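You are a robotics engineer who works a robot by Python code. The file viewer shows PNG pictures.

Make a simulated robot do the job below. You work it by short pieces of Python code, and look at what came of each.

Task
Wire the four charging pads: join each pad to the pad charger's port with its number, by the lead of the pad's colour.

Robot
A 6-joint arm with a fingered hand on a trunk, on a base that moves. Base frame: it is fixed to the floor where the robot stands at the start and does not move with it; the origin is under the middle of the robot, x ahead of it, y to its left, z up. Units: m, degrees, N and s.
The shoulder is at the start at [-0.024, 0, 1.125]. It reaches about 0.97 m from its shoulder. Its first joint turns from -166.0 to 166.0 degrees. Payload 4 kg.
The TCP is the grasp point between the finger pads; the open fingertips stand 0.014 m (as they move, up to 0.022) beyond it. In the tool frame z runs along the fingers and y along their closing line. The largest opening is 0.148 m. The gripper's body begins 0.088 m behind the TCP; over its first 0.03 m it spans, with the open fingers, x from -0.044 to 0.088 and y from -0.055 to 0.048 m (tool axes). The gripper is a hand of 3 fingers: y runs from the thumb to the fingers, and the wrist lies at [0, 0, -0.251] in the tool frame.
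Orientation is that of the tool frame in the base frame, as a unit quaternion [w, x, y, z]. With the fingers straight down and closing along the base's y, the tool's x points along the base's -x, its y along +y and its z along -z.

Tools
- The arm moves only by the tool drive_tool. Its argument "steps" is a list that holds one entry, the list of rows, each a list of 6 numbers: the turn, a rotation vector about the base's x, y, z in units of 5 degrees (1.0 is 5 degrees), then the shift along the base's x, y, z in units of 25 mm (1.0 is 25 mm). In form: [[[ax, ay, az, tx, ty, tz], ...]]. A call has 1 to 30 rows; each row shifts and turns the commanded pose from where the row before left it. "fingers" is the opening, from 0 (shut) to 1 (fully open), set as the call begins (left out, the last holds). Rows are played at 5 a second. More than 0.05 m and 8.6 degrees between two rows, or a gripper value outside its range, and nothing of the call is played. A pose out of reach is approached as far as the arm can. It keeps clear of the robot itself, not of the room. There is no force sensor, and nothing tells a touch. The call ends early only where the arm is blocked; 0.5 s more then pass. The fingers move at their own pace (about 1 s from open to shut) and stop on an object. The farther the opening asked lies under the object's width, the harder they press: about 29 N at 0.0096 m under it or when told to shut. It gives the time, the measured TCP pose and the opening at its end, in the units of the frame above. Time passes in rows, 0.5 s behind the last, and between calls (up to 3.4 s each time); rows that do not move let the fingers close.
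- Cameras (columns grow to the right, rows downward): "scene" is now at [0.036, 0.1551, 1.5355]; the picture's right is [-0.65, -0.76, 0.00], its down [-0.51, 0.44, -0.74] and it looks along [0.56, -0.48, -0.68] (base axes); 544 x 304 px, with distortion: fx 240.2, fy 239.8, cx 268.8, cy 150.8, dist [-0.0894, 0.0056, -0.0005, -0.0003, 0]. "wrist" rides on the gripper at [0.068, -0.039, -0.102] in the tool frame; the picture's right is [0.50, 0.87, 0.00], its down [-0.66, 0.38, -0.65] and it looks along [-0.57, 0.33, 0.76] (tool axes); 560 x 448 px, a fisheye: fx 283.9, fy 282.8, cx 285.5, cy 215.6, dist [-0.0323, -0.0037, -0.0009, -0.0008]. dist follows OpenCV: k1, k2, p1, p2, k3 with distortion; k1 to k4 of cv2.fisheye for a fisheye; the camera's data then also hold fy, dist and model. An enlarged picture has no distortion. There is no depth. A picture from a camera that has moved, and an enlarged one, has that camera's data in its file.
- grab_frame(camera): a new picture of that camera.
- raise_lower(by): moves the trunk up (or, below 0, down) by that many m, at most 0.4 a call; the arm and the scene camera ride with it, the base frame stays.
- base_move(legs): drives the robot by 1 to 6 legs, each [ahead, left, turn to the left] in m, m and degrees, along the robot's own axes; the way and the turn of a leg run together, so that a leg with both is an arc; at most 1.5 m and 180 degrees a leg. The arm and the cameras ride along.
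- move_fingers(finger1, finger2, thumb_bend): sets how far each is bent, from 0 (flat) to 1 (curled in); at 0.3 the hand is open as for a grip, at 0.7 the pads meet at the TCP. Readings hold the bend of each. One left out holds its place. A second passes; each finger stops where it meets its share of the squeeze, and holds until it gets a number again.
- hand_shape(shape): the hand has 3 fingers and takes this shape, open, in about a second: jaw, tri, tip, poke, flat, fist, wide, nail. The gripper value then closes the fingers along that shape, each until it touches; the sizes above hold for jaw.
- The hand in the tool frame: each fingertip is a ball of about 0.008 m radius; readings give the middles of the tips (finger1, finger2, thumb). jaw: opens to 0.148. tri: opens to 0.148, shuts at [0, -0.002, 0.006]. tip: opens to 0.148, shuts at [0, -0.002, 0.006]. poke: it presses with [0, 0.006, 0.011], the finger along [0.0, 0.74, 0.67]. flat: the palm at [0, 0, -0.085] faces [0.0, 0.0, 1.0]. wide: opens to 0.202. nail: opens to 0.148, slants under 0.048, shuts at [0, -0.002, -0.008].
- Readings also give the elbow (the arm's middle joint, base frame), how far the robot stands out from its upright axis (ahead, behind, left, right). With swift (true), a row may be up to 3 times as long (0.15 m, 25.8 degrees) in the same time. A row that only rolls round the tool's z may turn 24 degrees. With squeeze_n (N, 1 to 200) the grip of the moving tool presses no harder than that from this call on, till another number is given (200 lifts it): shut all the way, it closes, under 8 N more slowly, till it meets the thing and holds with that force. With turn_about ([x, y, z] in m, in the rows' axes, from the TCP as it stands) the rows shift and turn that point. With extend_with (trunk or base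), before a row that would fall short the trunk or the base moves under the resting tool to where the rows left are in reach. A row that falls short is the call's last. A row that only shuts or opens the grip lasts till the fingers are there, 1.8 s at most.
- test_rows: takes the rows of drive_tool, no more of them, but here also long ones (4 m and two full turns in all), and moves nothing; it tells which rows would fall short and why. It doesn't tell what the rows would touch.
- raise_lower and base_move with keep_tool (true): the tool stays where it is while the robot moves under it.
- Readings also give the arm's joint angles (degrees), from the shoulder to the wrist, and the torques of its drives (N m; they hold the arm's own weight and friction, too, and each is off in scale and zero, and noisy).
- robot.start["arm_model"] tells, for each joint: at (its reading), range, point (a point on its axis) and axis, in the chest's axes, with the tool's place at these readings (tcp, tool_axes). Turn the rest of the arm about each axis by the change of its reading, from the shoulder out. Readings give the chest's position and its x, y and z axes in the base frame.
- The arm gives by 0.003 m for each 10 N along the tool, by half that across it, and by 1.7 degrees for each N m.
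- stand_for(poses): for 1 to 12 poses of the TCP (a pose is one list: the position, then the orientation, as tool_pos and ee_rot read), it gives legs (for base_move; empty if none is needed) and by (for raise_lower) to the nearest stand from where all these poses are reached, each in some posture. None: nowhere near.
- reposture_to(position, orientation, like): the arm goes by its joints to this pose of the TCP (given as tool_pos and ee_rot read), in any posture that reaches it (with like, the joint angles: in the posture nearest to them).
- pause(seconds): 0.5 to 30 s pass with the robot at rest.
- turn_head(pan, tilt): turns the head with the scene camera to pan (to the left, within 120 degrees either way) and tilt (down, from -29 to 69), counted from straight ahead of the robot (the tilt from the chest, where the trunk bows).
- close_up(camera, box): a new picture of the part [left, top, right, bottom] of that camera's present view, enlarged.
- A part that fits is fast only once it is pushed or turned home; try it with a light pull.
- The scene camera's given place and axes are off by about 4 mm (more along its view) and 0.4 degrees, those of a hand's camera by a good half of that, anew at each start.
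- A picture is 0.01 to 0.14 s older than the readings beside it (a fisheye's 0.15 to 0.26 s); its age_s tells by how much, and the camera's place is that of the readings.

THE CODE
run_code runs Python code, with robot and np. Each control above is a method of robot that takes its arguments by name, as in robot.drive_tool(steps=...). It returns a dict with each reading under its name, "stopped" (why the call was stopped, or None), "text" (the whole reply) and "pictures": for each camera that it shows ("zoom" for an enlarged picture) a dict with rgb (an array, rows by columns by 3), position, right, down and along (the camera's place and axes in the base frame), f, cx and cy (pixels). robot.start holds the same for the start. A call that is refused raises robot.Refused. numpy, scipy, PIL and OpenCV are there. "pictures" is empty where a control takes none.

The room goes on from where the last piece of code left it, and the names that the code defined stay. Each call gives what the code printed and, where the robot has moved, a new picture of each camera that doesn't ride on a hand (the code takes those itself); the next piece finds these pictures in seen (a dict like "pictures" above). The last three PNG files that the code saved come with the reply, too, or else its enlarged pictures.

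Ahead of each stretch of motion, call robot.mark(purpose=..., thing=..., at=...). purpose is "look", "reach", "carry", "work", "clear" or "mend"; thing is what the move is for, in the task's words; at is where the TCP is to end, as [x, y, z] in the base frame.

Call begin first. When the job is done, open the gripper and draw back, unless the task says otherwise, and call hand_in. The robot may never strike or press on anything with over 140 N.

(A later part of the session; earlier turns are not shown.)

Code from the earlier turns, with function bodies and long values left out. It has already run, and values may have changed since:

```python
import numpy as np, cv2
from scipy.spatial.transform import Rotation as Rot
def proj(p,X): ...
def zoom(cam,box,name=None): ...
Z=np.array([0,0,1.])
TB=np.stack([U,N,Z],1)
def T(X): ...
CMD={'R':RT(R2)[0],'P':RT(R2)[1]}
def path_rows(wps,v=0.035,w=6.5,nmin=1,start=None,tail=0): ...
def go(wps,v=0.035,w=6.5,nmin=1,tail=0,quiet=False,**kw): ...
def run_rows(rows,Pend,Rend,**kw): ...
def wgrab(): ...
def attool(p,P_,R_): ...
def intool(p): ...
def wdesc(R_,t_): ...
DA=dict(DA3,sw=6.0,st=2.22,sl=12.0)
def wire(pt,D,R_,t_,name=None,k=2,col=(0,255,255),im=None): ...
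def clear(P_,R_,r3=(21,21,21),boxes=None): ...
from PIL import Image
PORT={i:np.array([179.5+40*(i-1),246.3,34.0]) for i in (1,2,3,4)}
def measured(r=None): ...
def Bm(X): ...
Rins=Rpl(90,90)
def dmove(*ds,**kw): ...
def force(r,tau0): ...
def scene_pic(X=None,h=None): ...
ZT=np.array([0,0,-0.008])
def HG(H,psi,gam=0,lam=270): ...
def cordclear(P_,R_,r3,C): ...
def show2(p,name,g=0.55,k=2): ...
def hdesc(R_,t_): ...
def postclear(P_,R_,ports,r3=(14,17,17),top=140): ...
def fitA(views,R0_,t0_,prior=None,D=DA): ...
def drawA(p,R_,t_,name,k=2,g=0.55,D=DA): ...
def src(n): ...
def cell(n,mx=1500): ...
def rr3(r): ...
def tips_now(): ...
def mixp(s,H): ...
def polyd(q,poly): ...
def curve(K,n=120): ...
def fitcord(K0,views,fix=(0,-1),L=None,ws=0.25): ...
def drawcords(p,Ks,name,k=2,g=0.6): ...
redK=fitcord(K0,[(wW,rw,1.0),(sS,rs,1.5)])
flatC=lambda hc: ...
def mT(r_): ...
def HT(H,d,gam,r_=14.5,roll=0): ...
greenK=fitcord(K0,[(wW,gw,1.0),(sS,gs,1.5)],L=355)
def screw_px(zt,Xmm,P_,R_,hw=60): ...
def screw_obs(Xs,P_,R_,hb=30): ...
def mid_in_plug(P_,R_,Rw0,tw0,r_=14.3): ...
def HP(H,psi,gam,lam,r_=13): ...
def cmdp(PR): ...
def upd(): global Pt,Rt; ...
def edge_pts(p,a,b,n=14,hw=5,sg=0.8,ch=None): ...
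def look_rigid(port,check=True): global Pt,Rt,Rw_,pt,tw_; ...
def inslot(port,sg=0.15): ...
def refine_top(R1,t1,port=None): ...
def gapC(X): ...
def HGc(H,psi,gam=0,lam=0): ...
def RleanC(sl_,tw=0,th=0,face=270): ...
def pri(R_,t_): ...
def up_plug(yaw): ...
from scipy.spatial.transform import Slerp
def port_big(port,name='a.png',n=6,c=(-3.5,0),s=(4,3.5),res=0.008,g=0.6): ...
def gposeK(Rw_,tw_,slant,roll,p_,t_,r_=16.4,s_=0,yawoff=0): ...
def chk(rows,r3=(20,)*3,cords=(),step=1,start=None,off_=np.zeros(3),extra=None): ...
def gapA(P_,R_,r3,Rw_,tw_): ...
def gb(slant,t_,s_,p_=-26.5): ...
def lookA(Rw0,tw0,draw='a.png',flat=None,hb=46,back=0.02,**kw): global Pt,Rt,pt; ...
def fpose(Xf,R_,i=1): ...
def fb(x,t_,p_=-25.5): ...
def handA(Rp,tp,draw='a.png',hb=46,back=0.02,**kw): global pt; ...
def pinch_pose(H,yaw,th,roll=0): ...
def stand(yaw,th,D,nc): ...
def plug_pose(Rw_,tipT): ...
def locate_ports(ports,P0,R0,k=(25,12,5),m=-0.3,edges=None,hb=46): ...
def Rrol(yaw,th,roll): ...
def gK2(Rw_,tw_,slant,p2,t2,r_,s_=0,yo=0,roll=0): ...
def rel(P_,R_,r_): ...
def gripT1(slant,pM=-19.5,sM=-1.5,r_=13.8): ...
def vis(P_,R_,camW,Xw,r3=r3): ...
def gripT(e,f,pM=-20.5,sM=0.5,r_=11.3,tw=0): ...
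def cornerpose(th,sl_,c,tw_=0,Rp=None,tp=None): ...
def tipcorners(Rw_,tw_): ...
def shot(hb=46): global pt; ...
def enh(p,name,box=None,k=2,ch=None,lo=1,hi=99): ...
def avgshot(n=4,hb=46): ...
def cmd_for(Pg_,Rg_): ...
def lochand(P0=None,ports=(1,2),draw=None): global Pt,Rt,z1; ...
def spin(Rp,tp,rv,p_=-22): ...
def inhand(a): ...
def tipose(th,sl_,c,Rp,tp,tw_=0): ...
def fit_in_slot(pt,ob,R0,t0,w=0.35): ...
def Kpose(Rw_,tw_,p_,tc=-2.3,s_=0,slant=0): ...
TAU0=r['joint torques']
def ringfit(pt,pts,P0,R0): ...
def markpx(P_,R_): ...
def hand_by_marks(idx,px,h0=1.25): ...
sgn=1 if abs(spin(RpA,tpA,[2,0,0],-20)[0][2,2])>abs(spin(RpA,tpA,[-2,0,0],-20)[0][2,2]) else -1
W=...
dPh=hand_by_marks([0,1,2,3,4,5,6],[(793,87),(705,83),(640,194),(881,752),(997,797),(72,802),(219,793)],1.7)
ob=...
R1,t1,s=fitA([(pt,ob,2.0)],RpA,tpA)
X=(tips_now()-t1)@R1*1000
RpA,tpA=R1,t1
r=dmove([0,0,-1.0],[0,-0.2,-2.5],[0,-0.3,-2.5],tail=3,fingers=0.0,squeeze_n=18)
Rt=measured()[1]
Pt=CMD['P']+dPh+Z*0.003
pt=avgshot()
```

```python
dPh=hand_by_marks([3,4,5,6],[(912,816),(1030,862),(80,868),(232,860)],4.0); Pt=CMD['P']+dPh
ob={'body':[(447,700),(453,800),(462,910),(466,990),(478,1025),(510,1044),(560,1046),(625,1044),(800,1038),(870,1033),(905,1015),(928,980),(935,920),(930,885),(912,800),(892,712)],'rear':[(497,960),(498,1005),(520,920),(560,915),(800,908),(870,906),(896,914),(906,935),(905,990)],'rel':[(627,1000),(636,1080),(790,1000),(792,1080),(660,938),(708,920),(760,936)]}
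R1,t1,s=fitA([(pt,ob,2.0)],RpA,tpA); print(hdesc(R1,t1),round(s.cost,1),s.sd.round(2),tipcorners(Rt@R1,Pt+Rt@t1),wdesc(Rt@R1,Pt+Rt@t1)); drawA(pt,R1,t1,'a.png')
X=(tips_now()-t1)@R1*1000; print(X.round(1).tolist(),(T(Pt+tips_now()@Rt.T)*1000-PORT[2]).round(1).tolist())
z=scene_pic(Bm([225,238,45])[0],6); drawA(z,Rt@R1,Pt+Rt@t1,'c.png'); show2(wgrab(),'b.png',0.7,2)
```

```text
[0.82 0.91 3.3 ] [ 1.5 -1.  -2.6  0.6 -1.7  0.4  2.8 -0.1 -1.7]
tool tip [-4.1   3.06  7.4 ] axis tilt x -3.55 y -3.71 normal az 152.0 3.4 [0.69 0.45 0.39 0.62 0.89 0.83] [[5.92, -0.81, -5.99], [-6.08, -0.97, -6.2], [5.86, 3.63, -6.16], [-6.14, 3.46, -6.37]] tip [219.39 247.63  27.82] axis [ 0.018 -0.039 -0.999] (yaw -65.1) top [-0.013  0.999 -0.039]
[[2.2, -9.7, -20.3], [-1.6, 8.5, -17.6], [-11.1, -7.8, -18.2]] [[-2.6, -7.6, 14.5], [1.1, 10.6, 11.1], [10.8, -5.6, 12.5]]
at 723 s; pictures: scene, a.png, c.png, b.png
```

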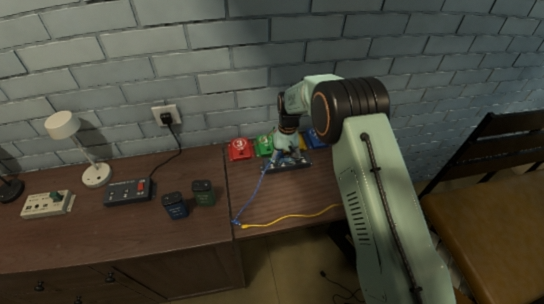

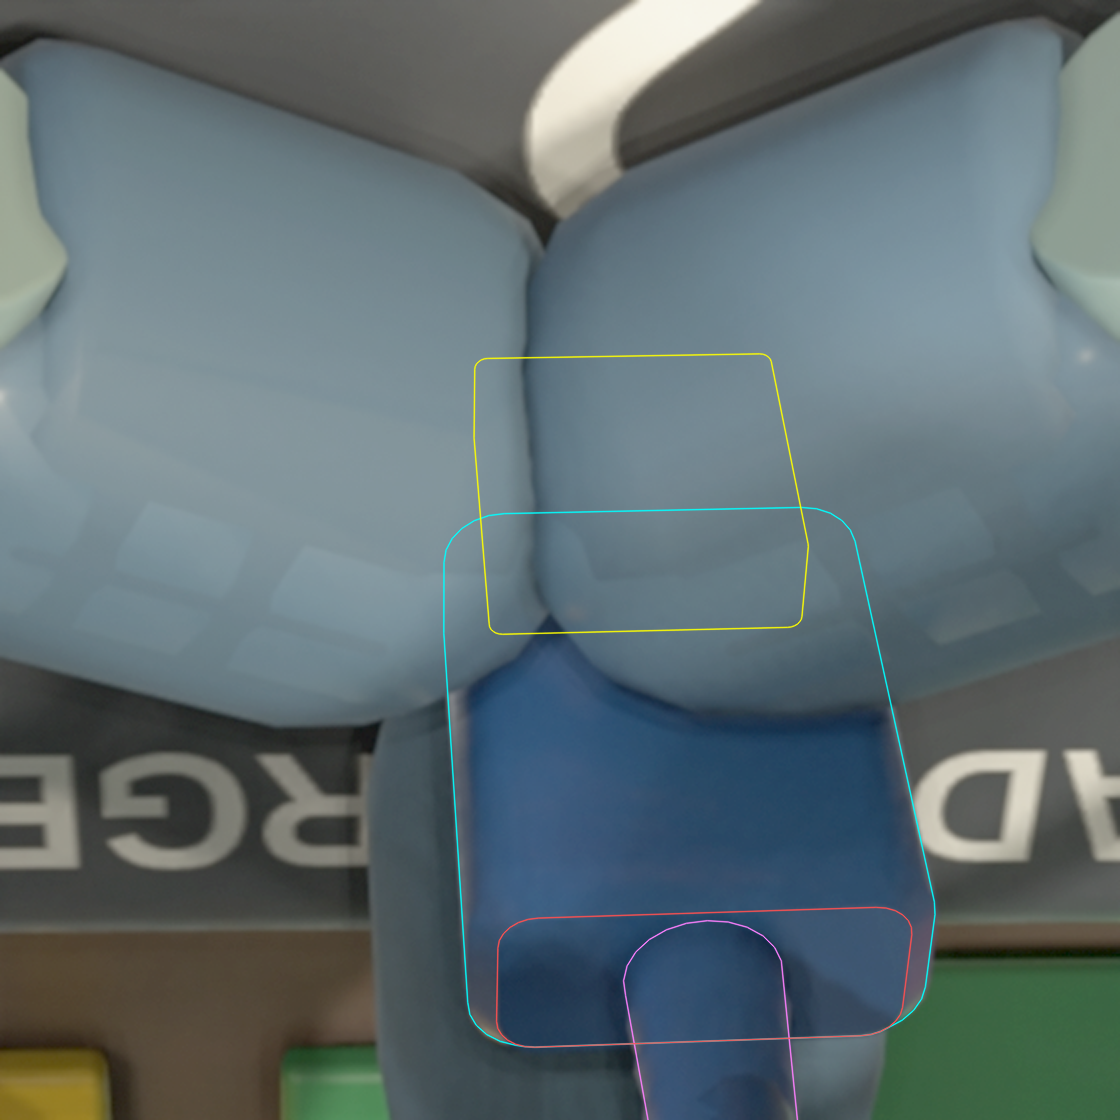

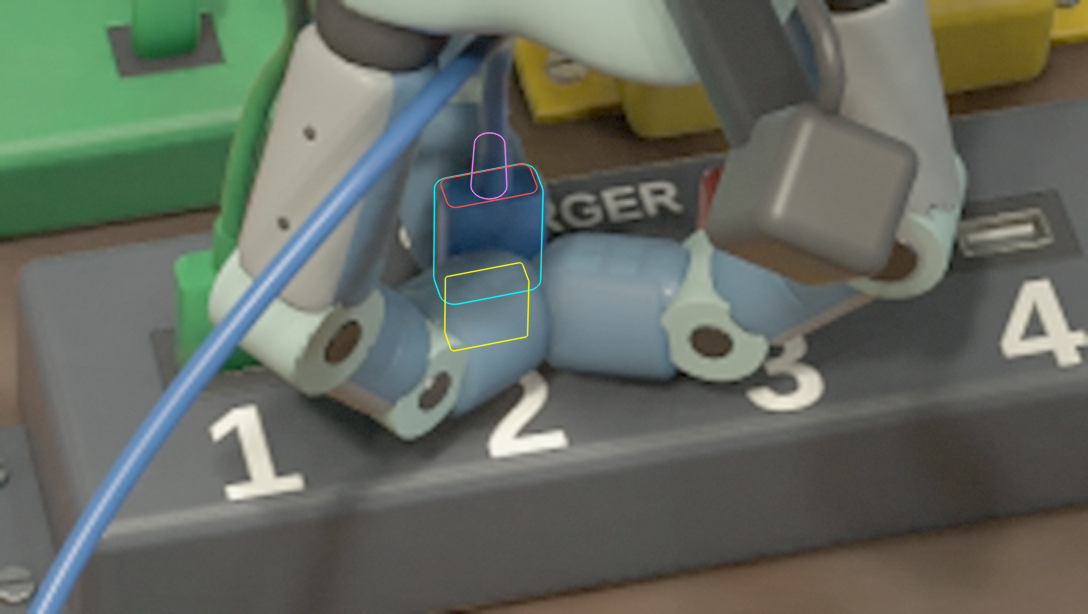

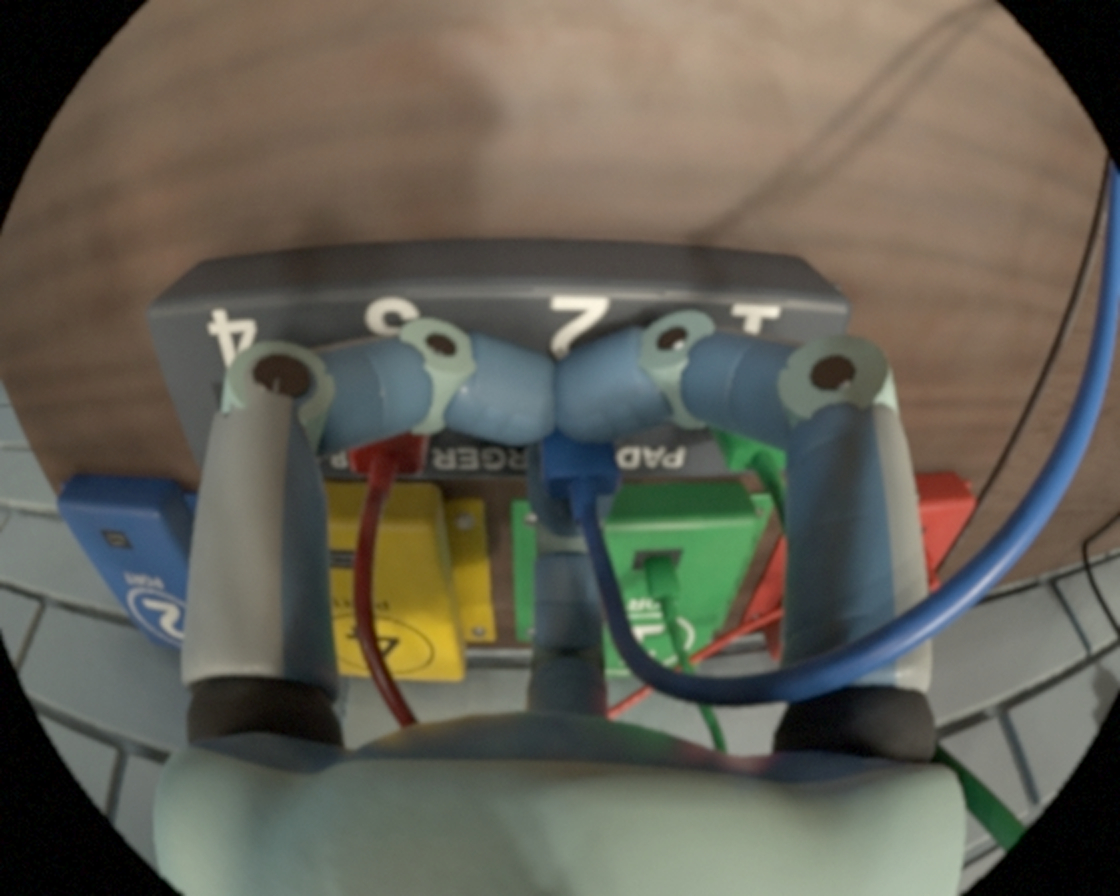

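```python
RpA,tpA=R1,t1
r=dmove([-0.3,-0.7,-1.5],[-0.3,-0.5,-2.2],[0,-0.2,-1.8],tail=3); print(rr3(r),(force(r,TAU0)@TB).round(1))
Rt=measured()[1]; Pt=CMD['P']+dPh+Z*0.002; pt=avgshot(); drawA(pt,RpA,tpA,'a.png'); print(markpx(Pt,Rt).tolist())
z=scene_pic(Bm([225,238,45])[0],6); wire(z,DA,Rins,Bm(PORT[2]+np.array([0,0,-8]))[0],'c.png');
```

```text
t 724.5 tcp(T) [222.1348 243.2461  32.9   ] err mm(T) [2.8066 2.4899 6.2524] rot err [ 0.7415  0.0404 -0.3641] stopped None
 bend [0.76, 0.74, 0.62] tips [[0.0073, 0.0013, -0.0119], [-0.0103, 0.007, -0.0112], [0.0005, -0.0086, -0.011]] 
 q [0.1, 52.1, 0.0, 71.9, 5.0, 52.0, -66.2] tau [-2.0, -15.75, 0.21, -1.46, 0.78, 0.39, -0.11]
[ 7.4 12.5  8.6] [-4.6  4.  10.8]
[[815.0, 220.0], [725.0, 215.0], [651.0, 330.0], [909.0, 891.0], [1022.0, 938.0], [61.0, 948.0], [222.0, 939.0]]
at 725 s; pictures: scene, a.png, c.png
```

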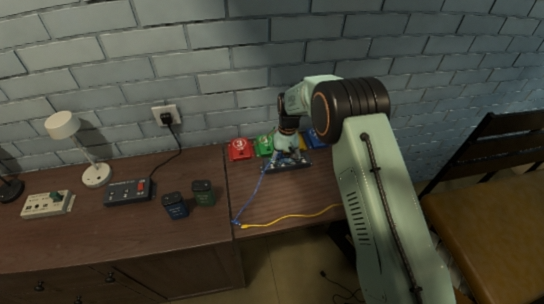

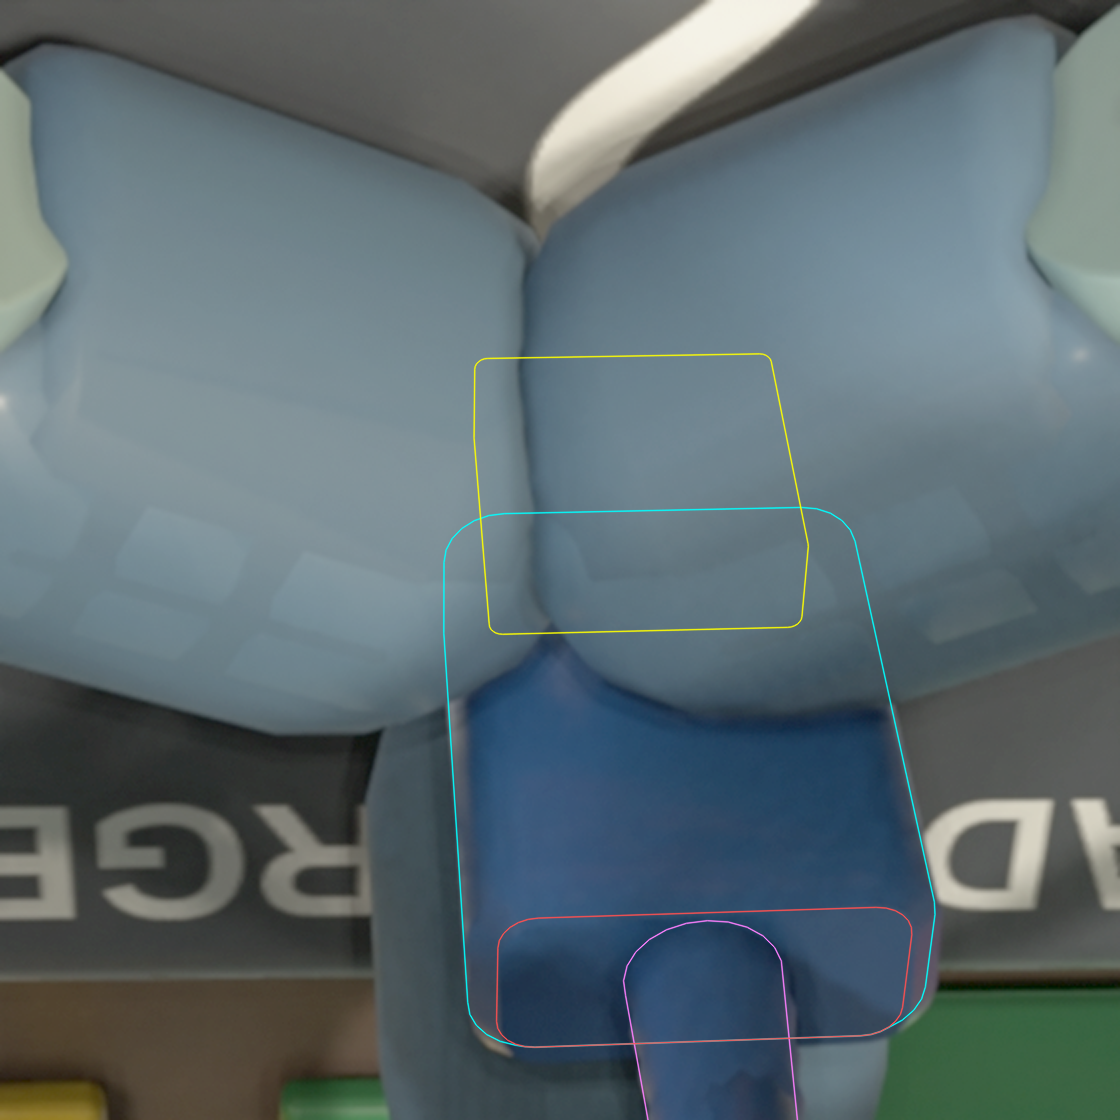

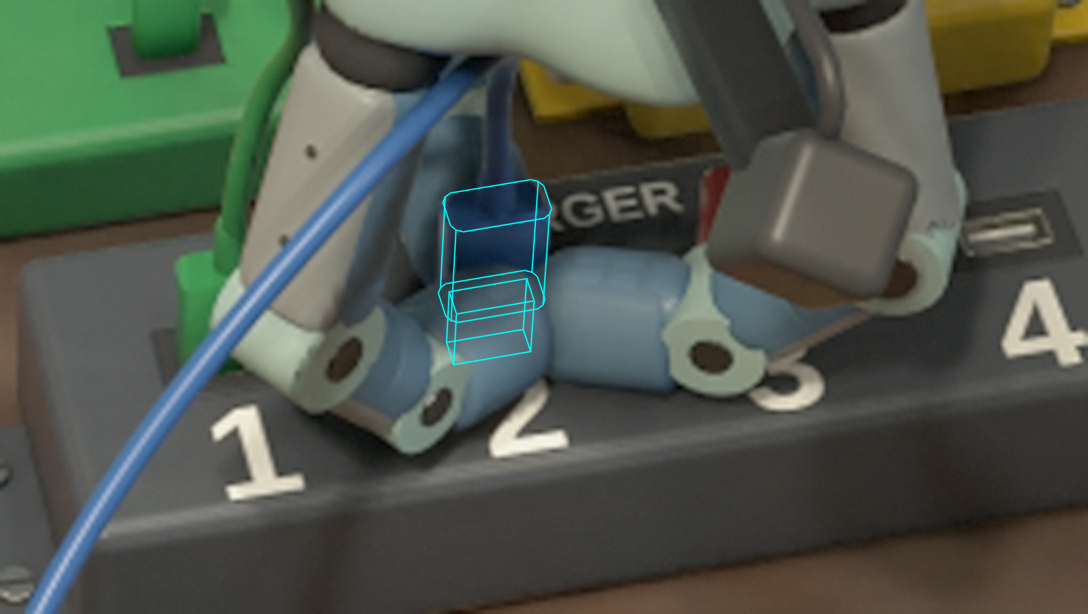

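```python
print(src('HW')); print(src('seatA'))
H0=T(CMD['P']+CMD['R']@ZT)*1000; print(H0.round(1))
gP=HG([219.5,246.3,69.0],210,2,270); off=TB@np.array([0.0,-0.1,1.2])/1000
print(postclear(*gP,[1,3],(14,)*3,90),[cordclear(*gP,(14,)*3,curve(K)) for K in (redK,greenK)])
```

```text
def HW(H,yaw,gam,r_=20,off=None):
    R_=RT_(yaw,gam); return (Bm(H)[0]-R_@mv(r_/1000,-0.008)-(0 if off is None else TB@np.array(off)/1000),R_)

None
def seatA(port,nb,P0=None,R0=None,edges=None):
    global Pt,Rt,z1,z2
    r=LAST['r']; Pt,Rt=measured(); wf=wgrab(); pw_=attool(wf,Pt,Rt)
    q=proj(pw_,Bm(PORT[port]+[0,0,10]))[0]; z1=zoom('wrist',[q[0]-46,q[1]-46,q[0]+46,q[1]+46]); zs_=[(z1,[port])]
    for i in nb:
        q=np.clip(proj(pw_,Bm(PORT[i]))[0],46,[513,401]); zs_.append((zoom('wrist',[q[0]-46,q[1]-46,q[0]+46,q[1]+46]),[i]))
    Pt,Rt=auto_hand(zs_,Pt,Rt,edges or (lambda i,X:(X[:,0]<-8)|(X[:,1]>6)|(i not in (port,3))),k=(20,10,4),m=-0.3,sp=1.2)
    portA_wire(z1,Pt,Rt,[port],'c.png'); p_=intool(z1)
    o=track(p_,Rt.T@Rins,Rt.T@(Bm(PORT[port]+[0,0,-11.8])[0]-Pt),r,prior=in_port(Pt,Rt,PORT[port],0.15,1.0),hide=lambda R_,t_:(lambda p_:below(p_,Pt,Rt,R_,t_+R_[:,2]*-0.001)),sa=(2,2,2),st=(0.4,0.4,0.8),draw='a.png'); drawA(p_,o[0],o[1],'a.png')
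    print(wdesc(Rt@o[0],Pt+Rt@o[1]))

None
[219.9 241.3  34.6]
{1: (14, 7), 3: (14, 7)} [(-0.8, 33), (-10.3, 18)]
at 725 s; pictures: none, as the robot has not moved
```

```python
robot.mark(purpose='work',thing="blue lead's wide plug: press it home in port 2",at=[float(x) for x in Bm([219.5,245,53])[0]])
r=dmove([0.3,0.6,3.0],[0.3,0.7,3.2])
gP=HG([219.5,245.0,69.5],210,1.5,270); gP=(gP[0]-off,gP[1]); sl=Slerp([0,1],Rot.from_matrix([CMD['R'],gP[1]])); H1=T(CMD['P']+CMD['R']@ZT)*1000
rows=[[0.]*6]+path_rows([mixp(0.3,H1+[0,0.8,11]),gP],v=0.007,w=3,tail=3)
r=run_rows(rows,*gP,fingers=0.15,squeeze_n=200); TAU0=r['joint torques']; print(rr3(r))
Rt=measured()[1]; Pt=CMD['P']+off
q=proj(attool(wgrab(),Pt,Rt),Bm([219.5,246.3,48])[0])[0]; pt=intool(zoom('wrist',[q[0]-46,q[1]-46,q[0]+46,q[1]+46])); drawA(pt,Rt.T@Rins,Rt.T@(Bm([219.5,246.3,26])[0]-Pt),'a.png'); show2(wgrab(),'b.png',0.7,2)
```

```text
t 725.3 tcp(T) [222.2304 243.2754  34.    ] err mm(T) [2.3022 1.2192 1.1524] rot err [ 0.2853  0.0804 -0.3499] stopped None
 bend [0.76, 0.73, 0.62] tips [[0.0073, 0.0013, -0.0119], [-0.0092, 0.0077, -0.0103], [0.0008, -0.0088, -0.0105]] 
 q [0.2, 52.0, 0.0, 71.7, 5.0, 52.5, -66.2] tau [-0.38, -23.74, 0.43, -4.22, 0.45, 0.72, -0.12]
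t 728.1 tcp(T) [218.8852 247.3765  61.3   ] err mm(T) [-0.6148  2.0671  0.9973] rot err [0.0195 0.172  0.0783] stopped None
 bend [0.69, 0.69, 0.58] tips [[0.0172, 0.0096, -0.0079], [-0.017, 0.0083, -0.0083], [-0.0003, -0.0187, -0.0078]] 
 q [-1.5, 46.5, 0.0, 77.8, -0.1, 46.5, -58.7] tau [1.07, -23.36, 0.62, -5.49, -0.03, -0.2, -0.09]
[19.7 18.9 18.7]
at 728 s; pictures: scene, a.png, b.png
```

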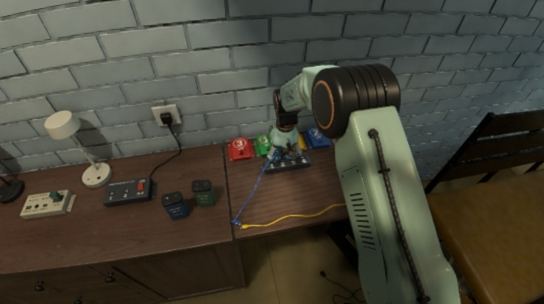

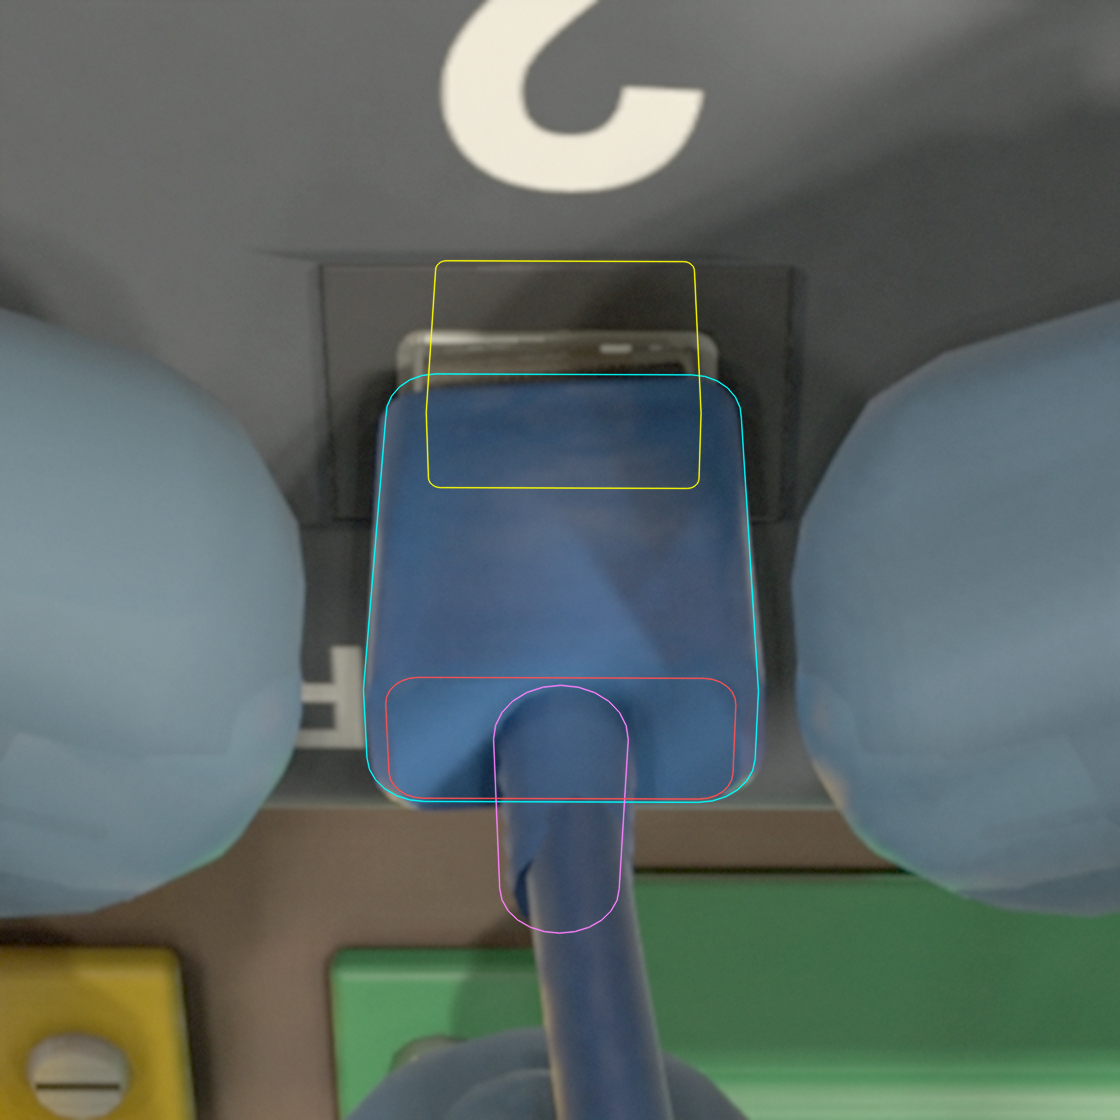

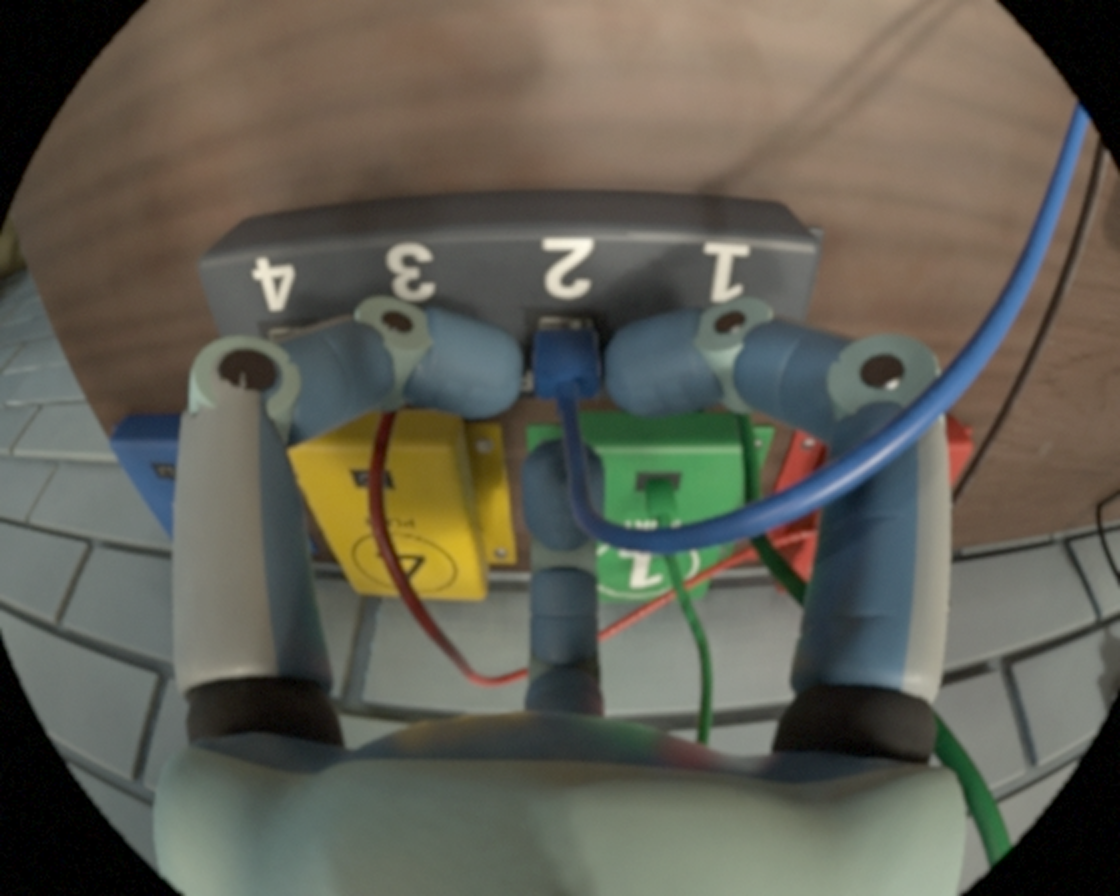

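```python
r=dmove([0,0,-0.7],[0,0,-2.5],[0,0,-3.0],[-0.4,-0.3,-3.5],[-0.5,-0.4,-3.5],[-0.5,-0.4,-3.5],[-0.4,-0.3,-3.0],tail=3,fingers=0.06); print(rr3(r),(force(r,TAU0)@TB).round(1))
Pt,Rt=measured(); pt=avgshot(2); drawA(pt,Rt.T@Rins,Rt.T@(Bm([219.5,246.3,22])[0]-Pt),'a.png')
z=scene_pic(Bm([225,238,45])[0],6); wire(z,DA,Rins,Bm(PORT[2]+np.array([0,0,-12]))[0],'c.png');
```

```text
t 730.9 tcp(T) [218.3358 244.3852  48.9   ] err mm(T) [0.6358 0.4758 8.2973] rot err [ 0.3603  0.1344 -0.0274] stopped None
 bend [0.76, 0.74, 0.92] tips [[0.0075, 0.0036, -0.013], [-0.0102, 0.0052, -0.0093], [0.0003, -0.0089, -0.0131]] 
 q [-1.7, 47.5, 0.0, 78.2, -0.2, 44.9, -58.4] tau [0.39, -12.47, 0.27, -0.8, 0.32, -0.17, -0.06]
[ 8.3 11.4  8.9] [ 0.   1.5 17.5]
at 731 s; pictures: scene, a.png, c.png
```

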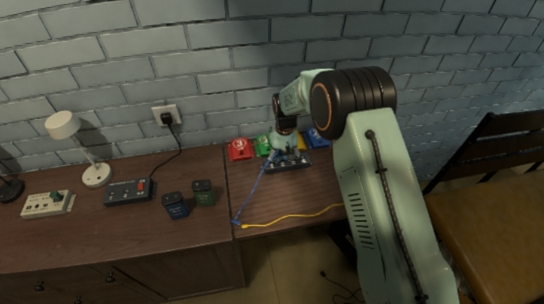

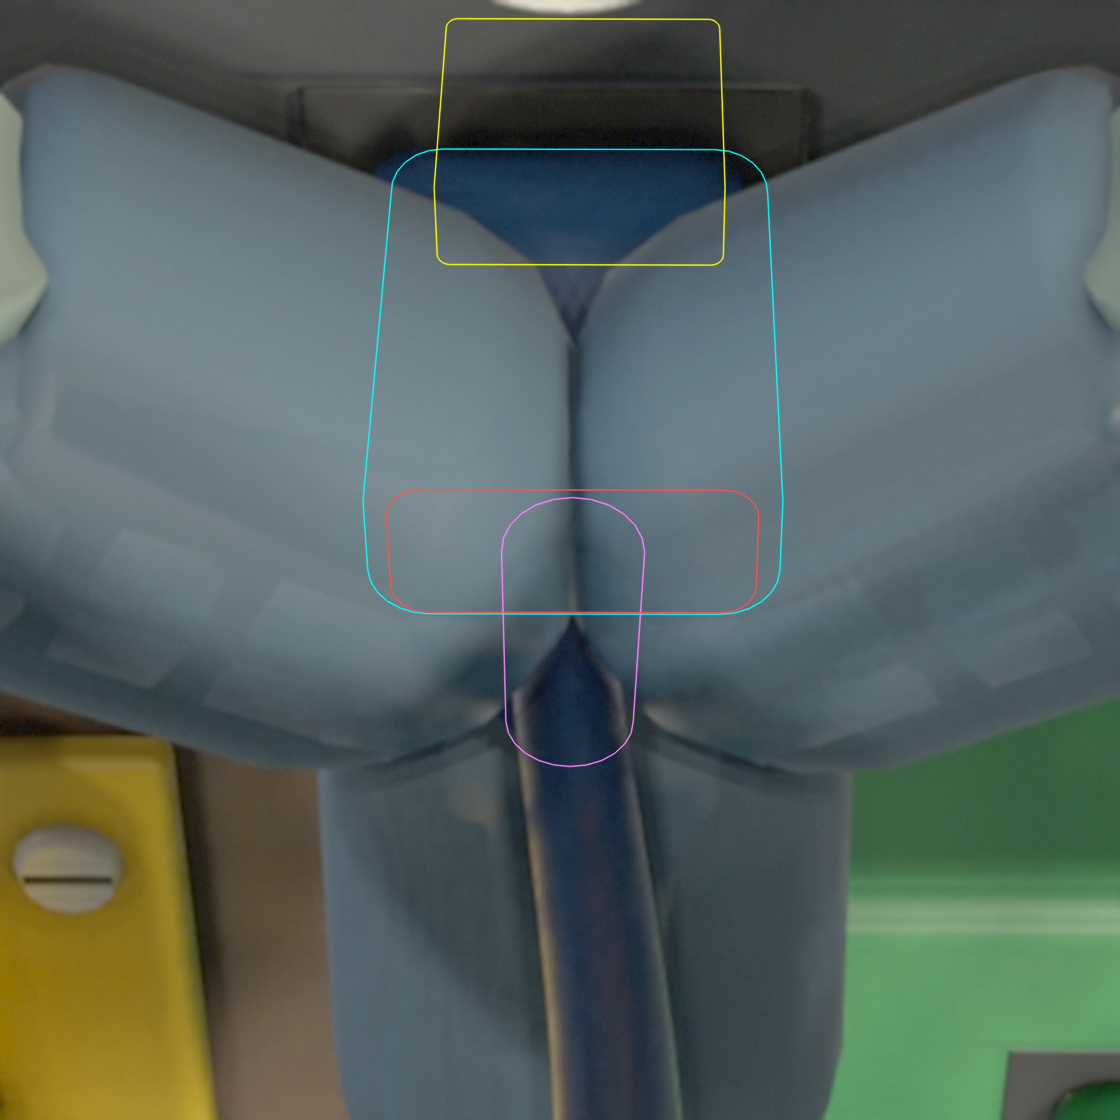

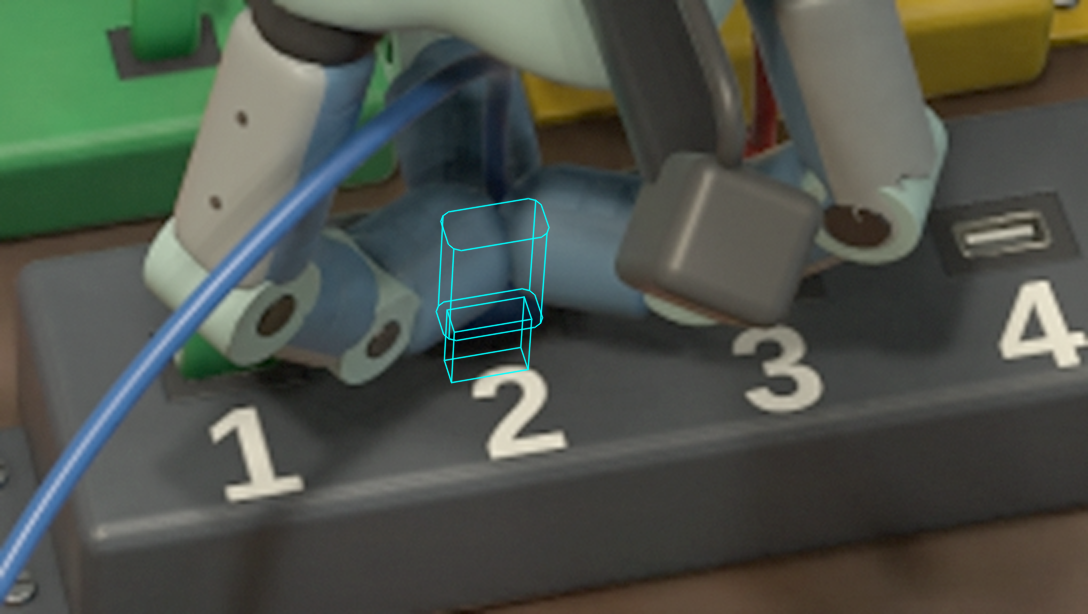

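```python
r=dmove([-0.2,-0.2,-2.0],tail=1); print((force(r,TAU0)@TB).round(1))
robot.mark(purpose='clear',thing="blue lead's wide plug, home in port 2",at=[float(x) for x in Bm([224,246,85])[0]])
r=dmove([0.9,0.7,5.5],[1.0,0.8,6.0])
r=dmove([0,0,1.5],[0,0.3,5],[0.5,0.3,8],[0.5,0,8],[0.5,0,5],tail=3,fingers=0.25); print(rr3(r),(T(CMD['P']+CMD['R']@ZT)*1000).round(1))
Pt,Rt=measured(); wf=wgrab(); show2(wf,'b.png',0.7,2); pw_=attool(wf,Pt,Rt); tiles=[]
for i in (3,2,1):
    q=proj(pw_,Bm(PORT[i]+np.array([0,-3,3]))[0])[0]; zz=zoom('wrist',[q[0]-30,q[1]-30,q[0]+30,q[1]+30]); tiles.append((255*(zz['rgb']/255.)**0.55).astype(np.uint8))
Image.fromarray(np.hstack(tiles)).save('a.png')
z=scene_pic(Bm([200,240,70])[0],38); show2(z,'c.png',0.6,2)
```

```text
t 731.4 tcp(T) [218.5934 244.5685  48.8   ] err mm(T) [ 1.0934  0.8591 10.1973] rot err [0.4879 0.2339 0.0791] stopped None
 bend [0.76, 0.74, 0.92] tips [[0.0075, 0.0036, -0.013], [-0.0102, 0.0052, -0.0093], [0.0003, -0.0089, -0.0131]] 
 q [-1.7, 47.6, 0.0, 78.0, -0.2, 44.9, -58.4] tau [0.6, -10.11, 0.53, -0.15, 0.03, -0.7, -0.04]
[ 2.4  1.5 22.9]
t 732.3 tcp(T) [219.8232 245.6765  52.    ] err mm(T) [0.4232 0.4671 1.8973] rot err [0.1334 0.159  0.0781] stopped None
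 bend [0.75, 0.74, 0.62] tips [[0.0071, 0.0038, -0.0109], [-0.009, 0.0063, -0.0086], [-0.0001, -0.0085, -0.0109]] 
 q [-1.5, 47.4, 0.0, 77.9, -0.1, 45.6, -58.6] tau [2.19, -21.35, 0.66, -5.11, -0.22, -0.26, -0.13]
t 734.0 tcp(T) [221.385  247.4088  78.6   ] err mm(T) [0.485  1.5994 0.9973] rot err [0.0195 0.172  0.0783] stopped None
 bend [0.64, 0.65, 0.53] tips [[0.0223, 0.0133, -0.0081], [-0.0231, 0.0131, -0.0079], [0.0004, -0.0265, -0.0072]] 
 q [-1.3, 45.0, 0.0, 77.6, 0.0, 48.3, -58.9] tau [1.16, -23.4, 0.32, -5.79, -0.03, -0.18, -0.12]
[26.  26.6 26.5] [220.9 245.6  85.6]
at 734 s; pictures: scene, b.png, a.png, c.png
```

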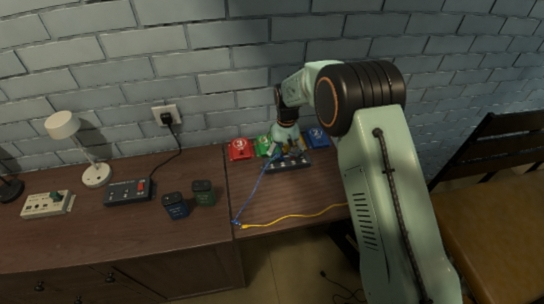

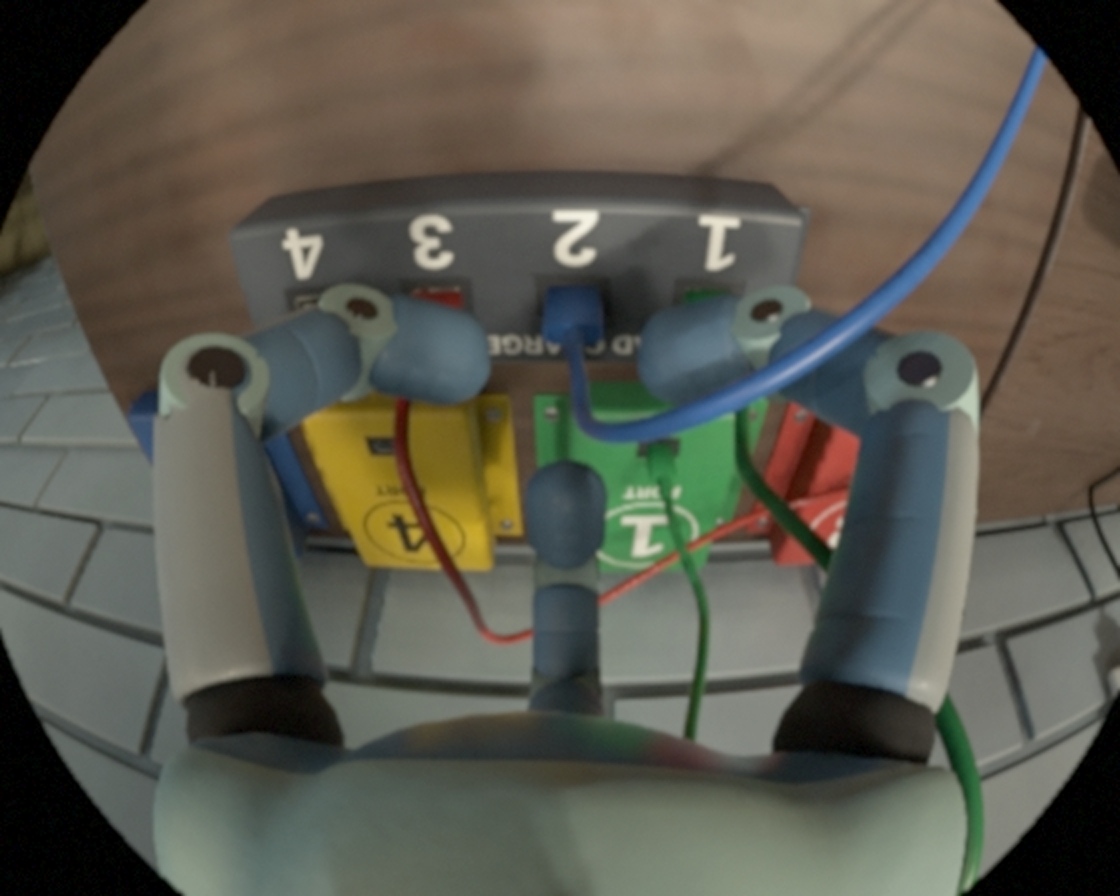

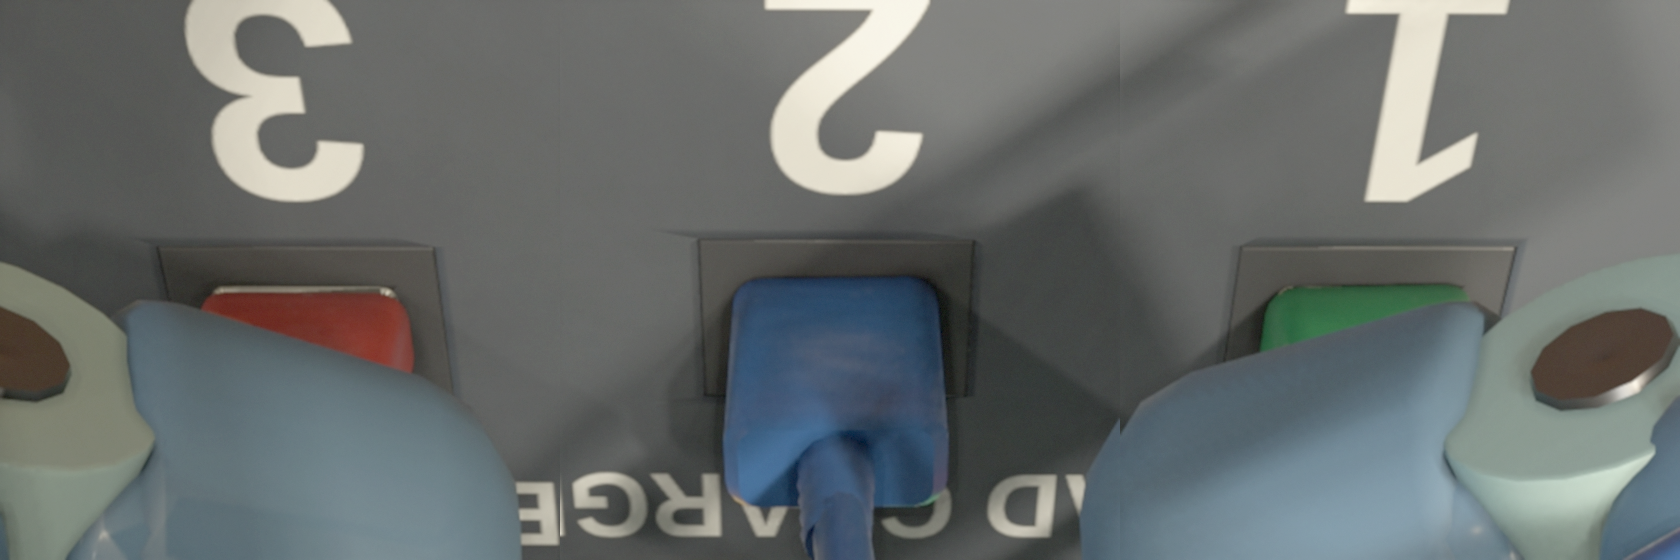

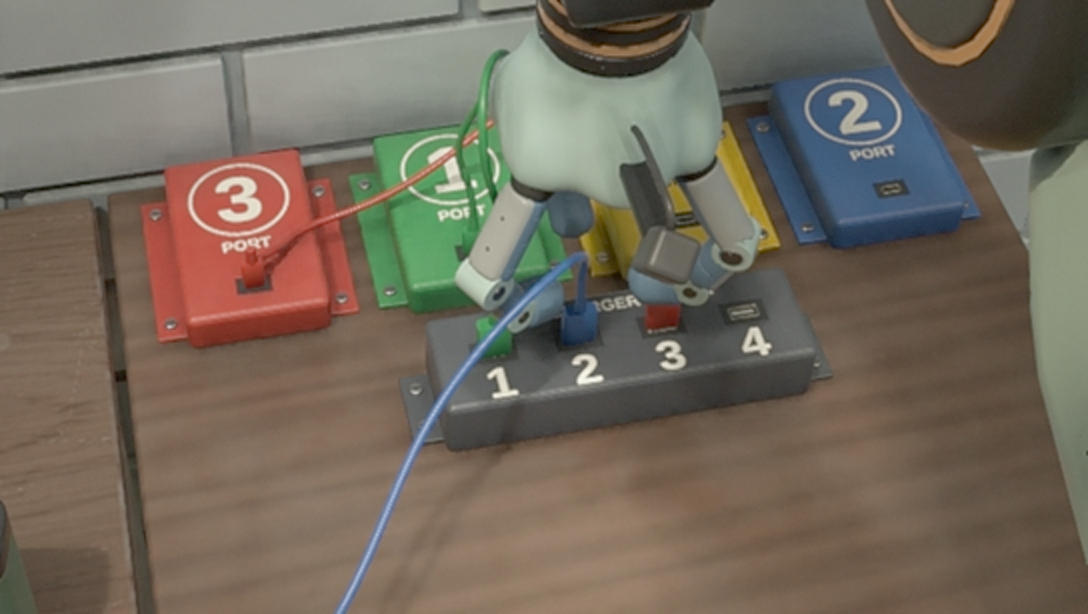

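```python
print(measured())
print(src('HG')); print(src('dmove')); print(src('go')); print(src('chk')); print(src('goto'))
```

```text
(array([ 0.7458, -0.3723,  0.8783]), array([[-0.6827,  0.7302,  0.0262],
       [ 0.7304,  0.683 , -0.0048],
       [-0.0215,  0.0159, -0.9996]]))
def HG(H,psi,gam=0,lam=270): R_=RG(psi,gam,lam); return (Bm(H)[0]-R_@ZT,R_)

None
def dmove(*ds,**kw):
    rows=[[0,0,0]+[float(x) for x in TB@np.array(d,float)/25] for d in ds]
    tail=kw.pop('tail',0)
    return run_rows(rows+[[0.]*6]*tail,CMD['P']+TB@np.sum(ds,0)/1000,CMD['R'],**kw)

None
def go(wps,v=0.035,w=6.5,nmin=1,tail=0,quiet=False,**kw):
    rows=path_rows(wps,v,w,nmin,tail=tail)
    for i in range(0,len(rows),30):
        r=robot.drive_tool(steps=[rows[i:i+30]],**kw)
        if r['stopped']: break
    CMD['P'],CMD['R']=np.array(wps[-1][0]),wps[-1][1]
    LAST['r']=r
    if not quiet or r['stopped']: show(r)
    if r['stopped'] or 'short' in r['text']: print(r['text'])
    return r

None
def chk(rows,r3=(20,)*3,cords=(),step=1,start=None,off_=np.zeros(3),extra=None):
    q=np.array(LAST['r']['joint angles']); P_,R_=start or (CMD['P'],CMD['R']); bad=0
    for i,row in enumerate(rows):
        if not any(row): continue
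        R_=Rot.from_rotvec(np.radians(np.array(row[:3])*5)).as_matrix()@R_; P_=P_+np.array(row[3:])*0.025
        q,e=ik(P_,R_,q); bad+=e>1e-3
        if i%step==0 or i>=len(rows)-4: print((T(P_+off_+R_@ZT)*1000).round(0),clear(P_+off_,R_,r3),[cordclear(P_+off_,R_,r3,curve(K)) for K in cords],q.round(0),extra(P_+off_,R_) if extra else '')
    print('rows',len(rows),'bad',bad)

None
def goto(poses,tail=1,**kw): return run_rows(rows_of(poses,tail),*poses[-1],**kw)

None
at 734 s; pictures: none, as the robot has not moved
```

```python
Pt,Rt=measured(); wf=wgrab(); show2(wf,'b.png',0.7,2); pw_=attool(wf,Pt,Rt); tiles=[]
for i in (3,2,1):
    q=proj(pw_,Bm(PORT[i]+np.array([0,-3,3]))[0])[0]; zz=zoom('wrist',[q[0]-30,q[1]-30,q[0]+30,q[1]+30]); tiles.append((255*(zz['rgb']/255.)**0.55).astype(np.uint8))
Image.fromarray(np.hstack(tiles)).save('a.png')
z=scene_pic(); show2(z,'c.png',0.7,3)
print(redK, greenK)
```

```text
[[ 56.     343.      25.7   ]
 [ 88.     351.      25.    ]
 [120.6258 360.532   36.9294]
 [150.0254 355.5138  54.3051]
 [179.4143 361.3109  72.9786]
 [206.1173 368.4866  94.092 ]
 [221.9366 350.1527 117.0618]
 [229.6926 316.0057 120.0531]
 [234.5899 282.0666 114.408 ]
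 [252.3653 260.4592  94.1442]
 [259.5    246.3     64.    ]] [[179.5    246.3     64.    ]
 [185.6883 242.6441  99.6527]
 [185.7107 230.1938 131.9248]
 [181.7227 219.4732 166.3265]
 [182.263  236.6161 196.764 ]
 [193.3019 268.4473 191.571 ]
 [173.8065 289.4148 174.4821]
 [188.5705 300.6111 145.8604]
 [184.4735 313.7769 114.6745]
 [182.0538 321.0395  82.0482]
 [185.6    318.7     48.3   ]]
at 734 s; pictures: b.png, a.png, c.png
```

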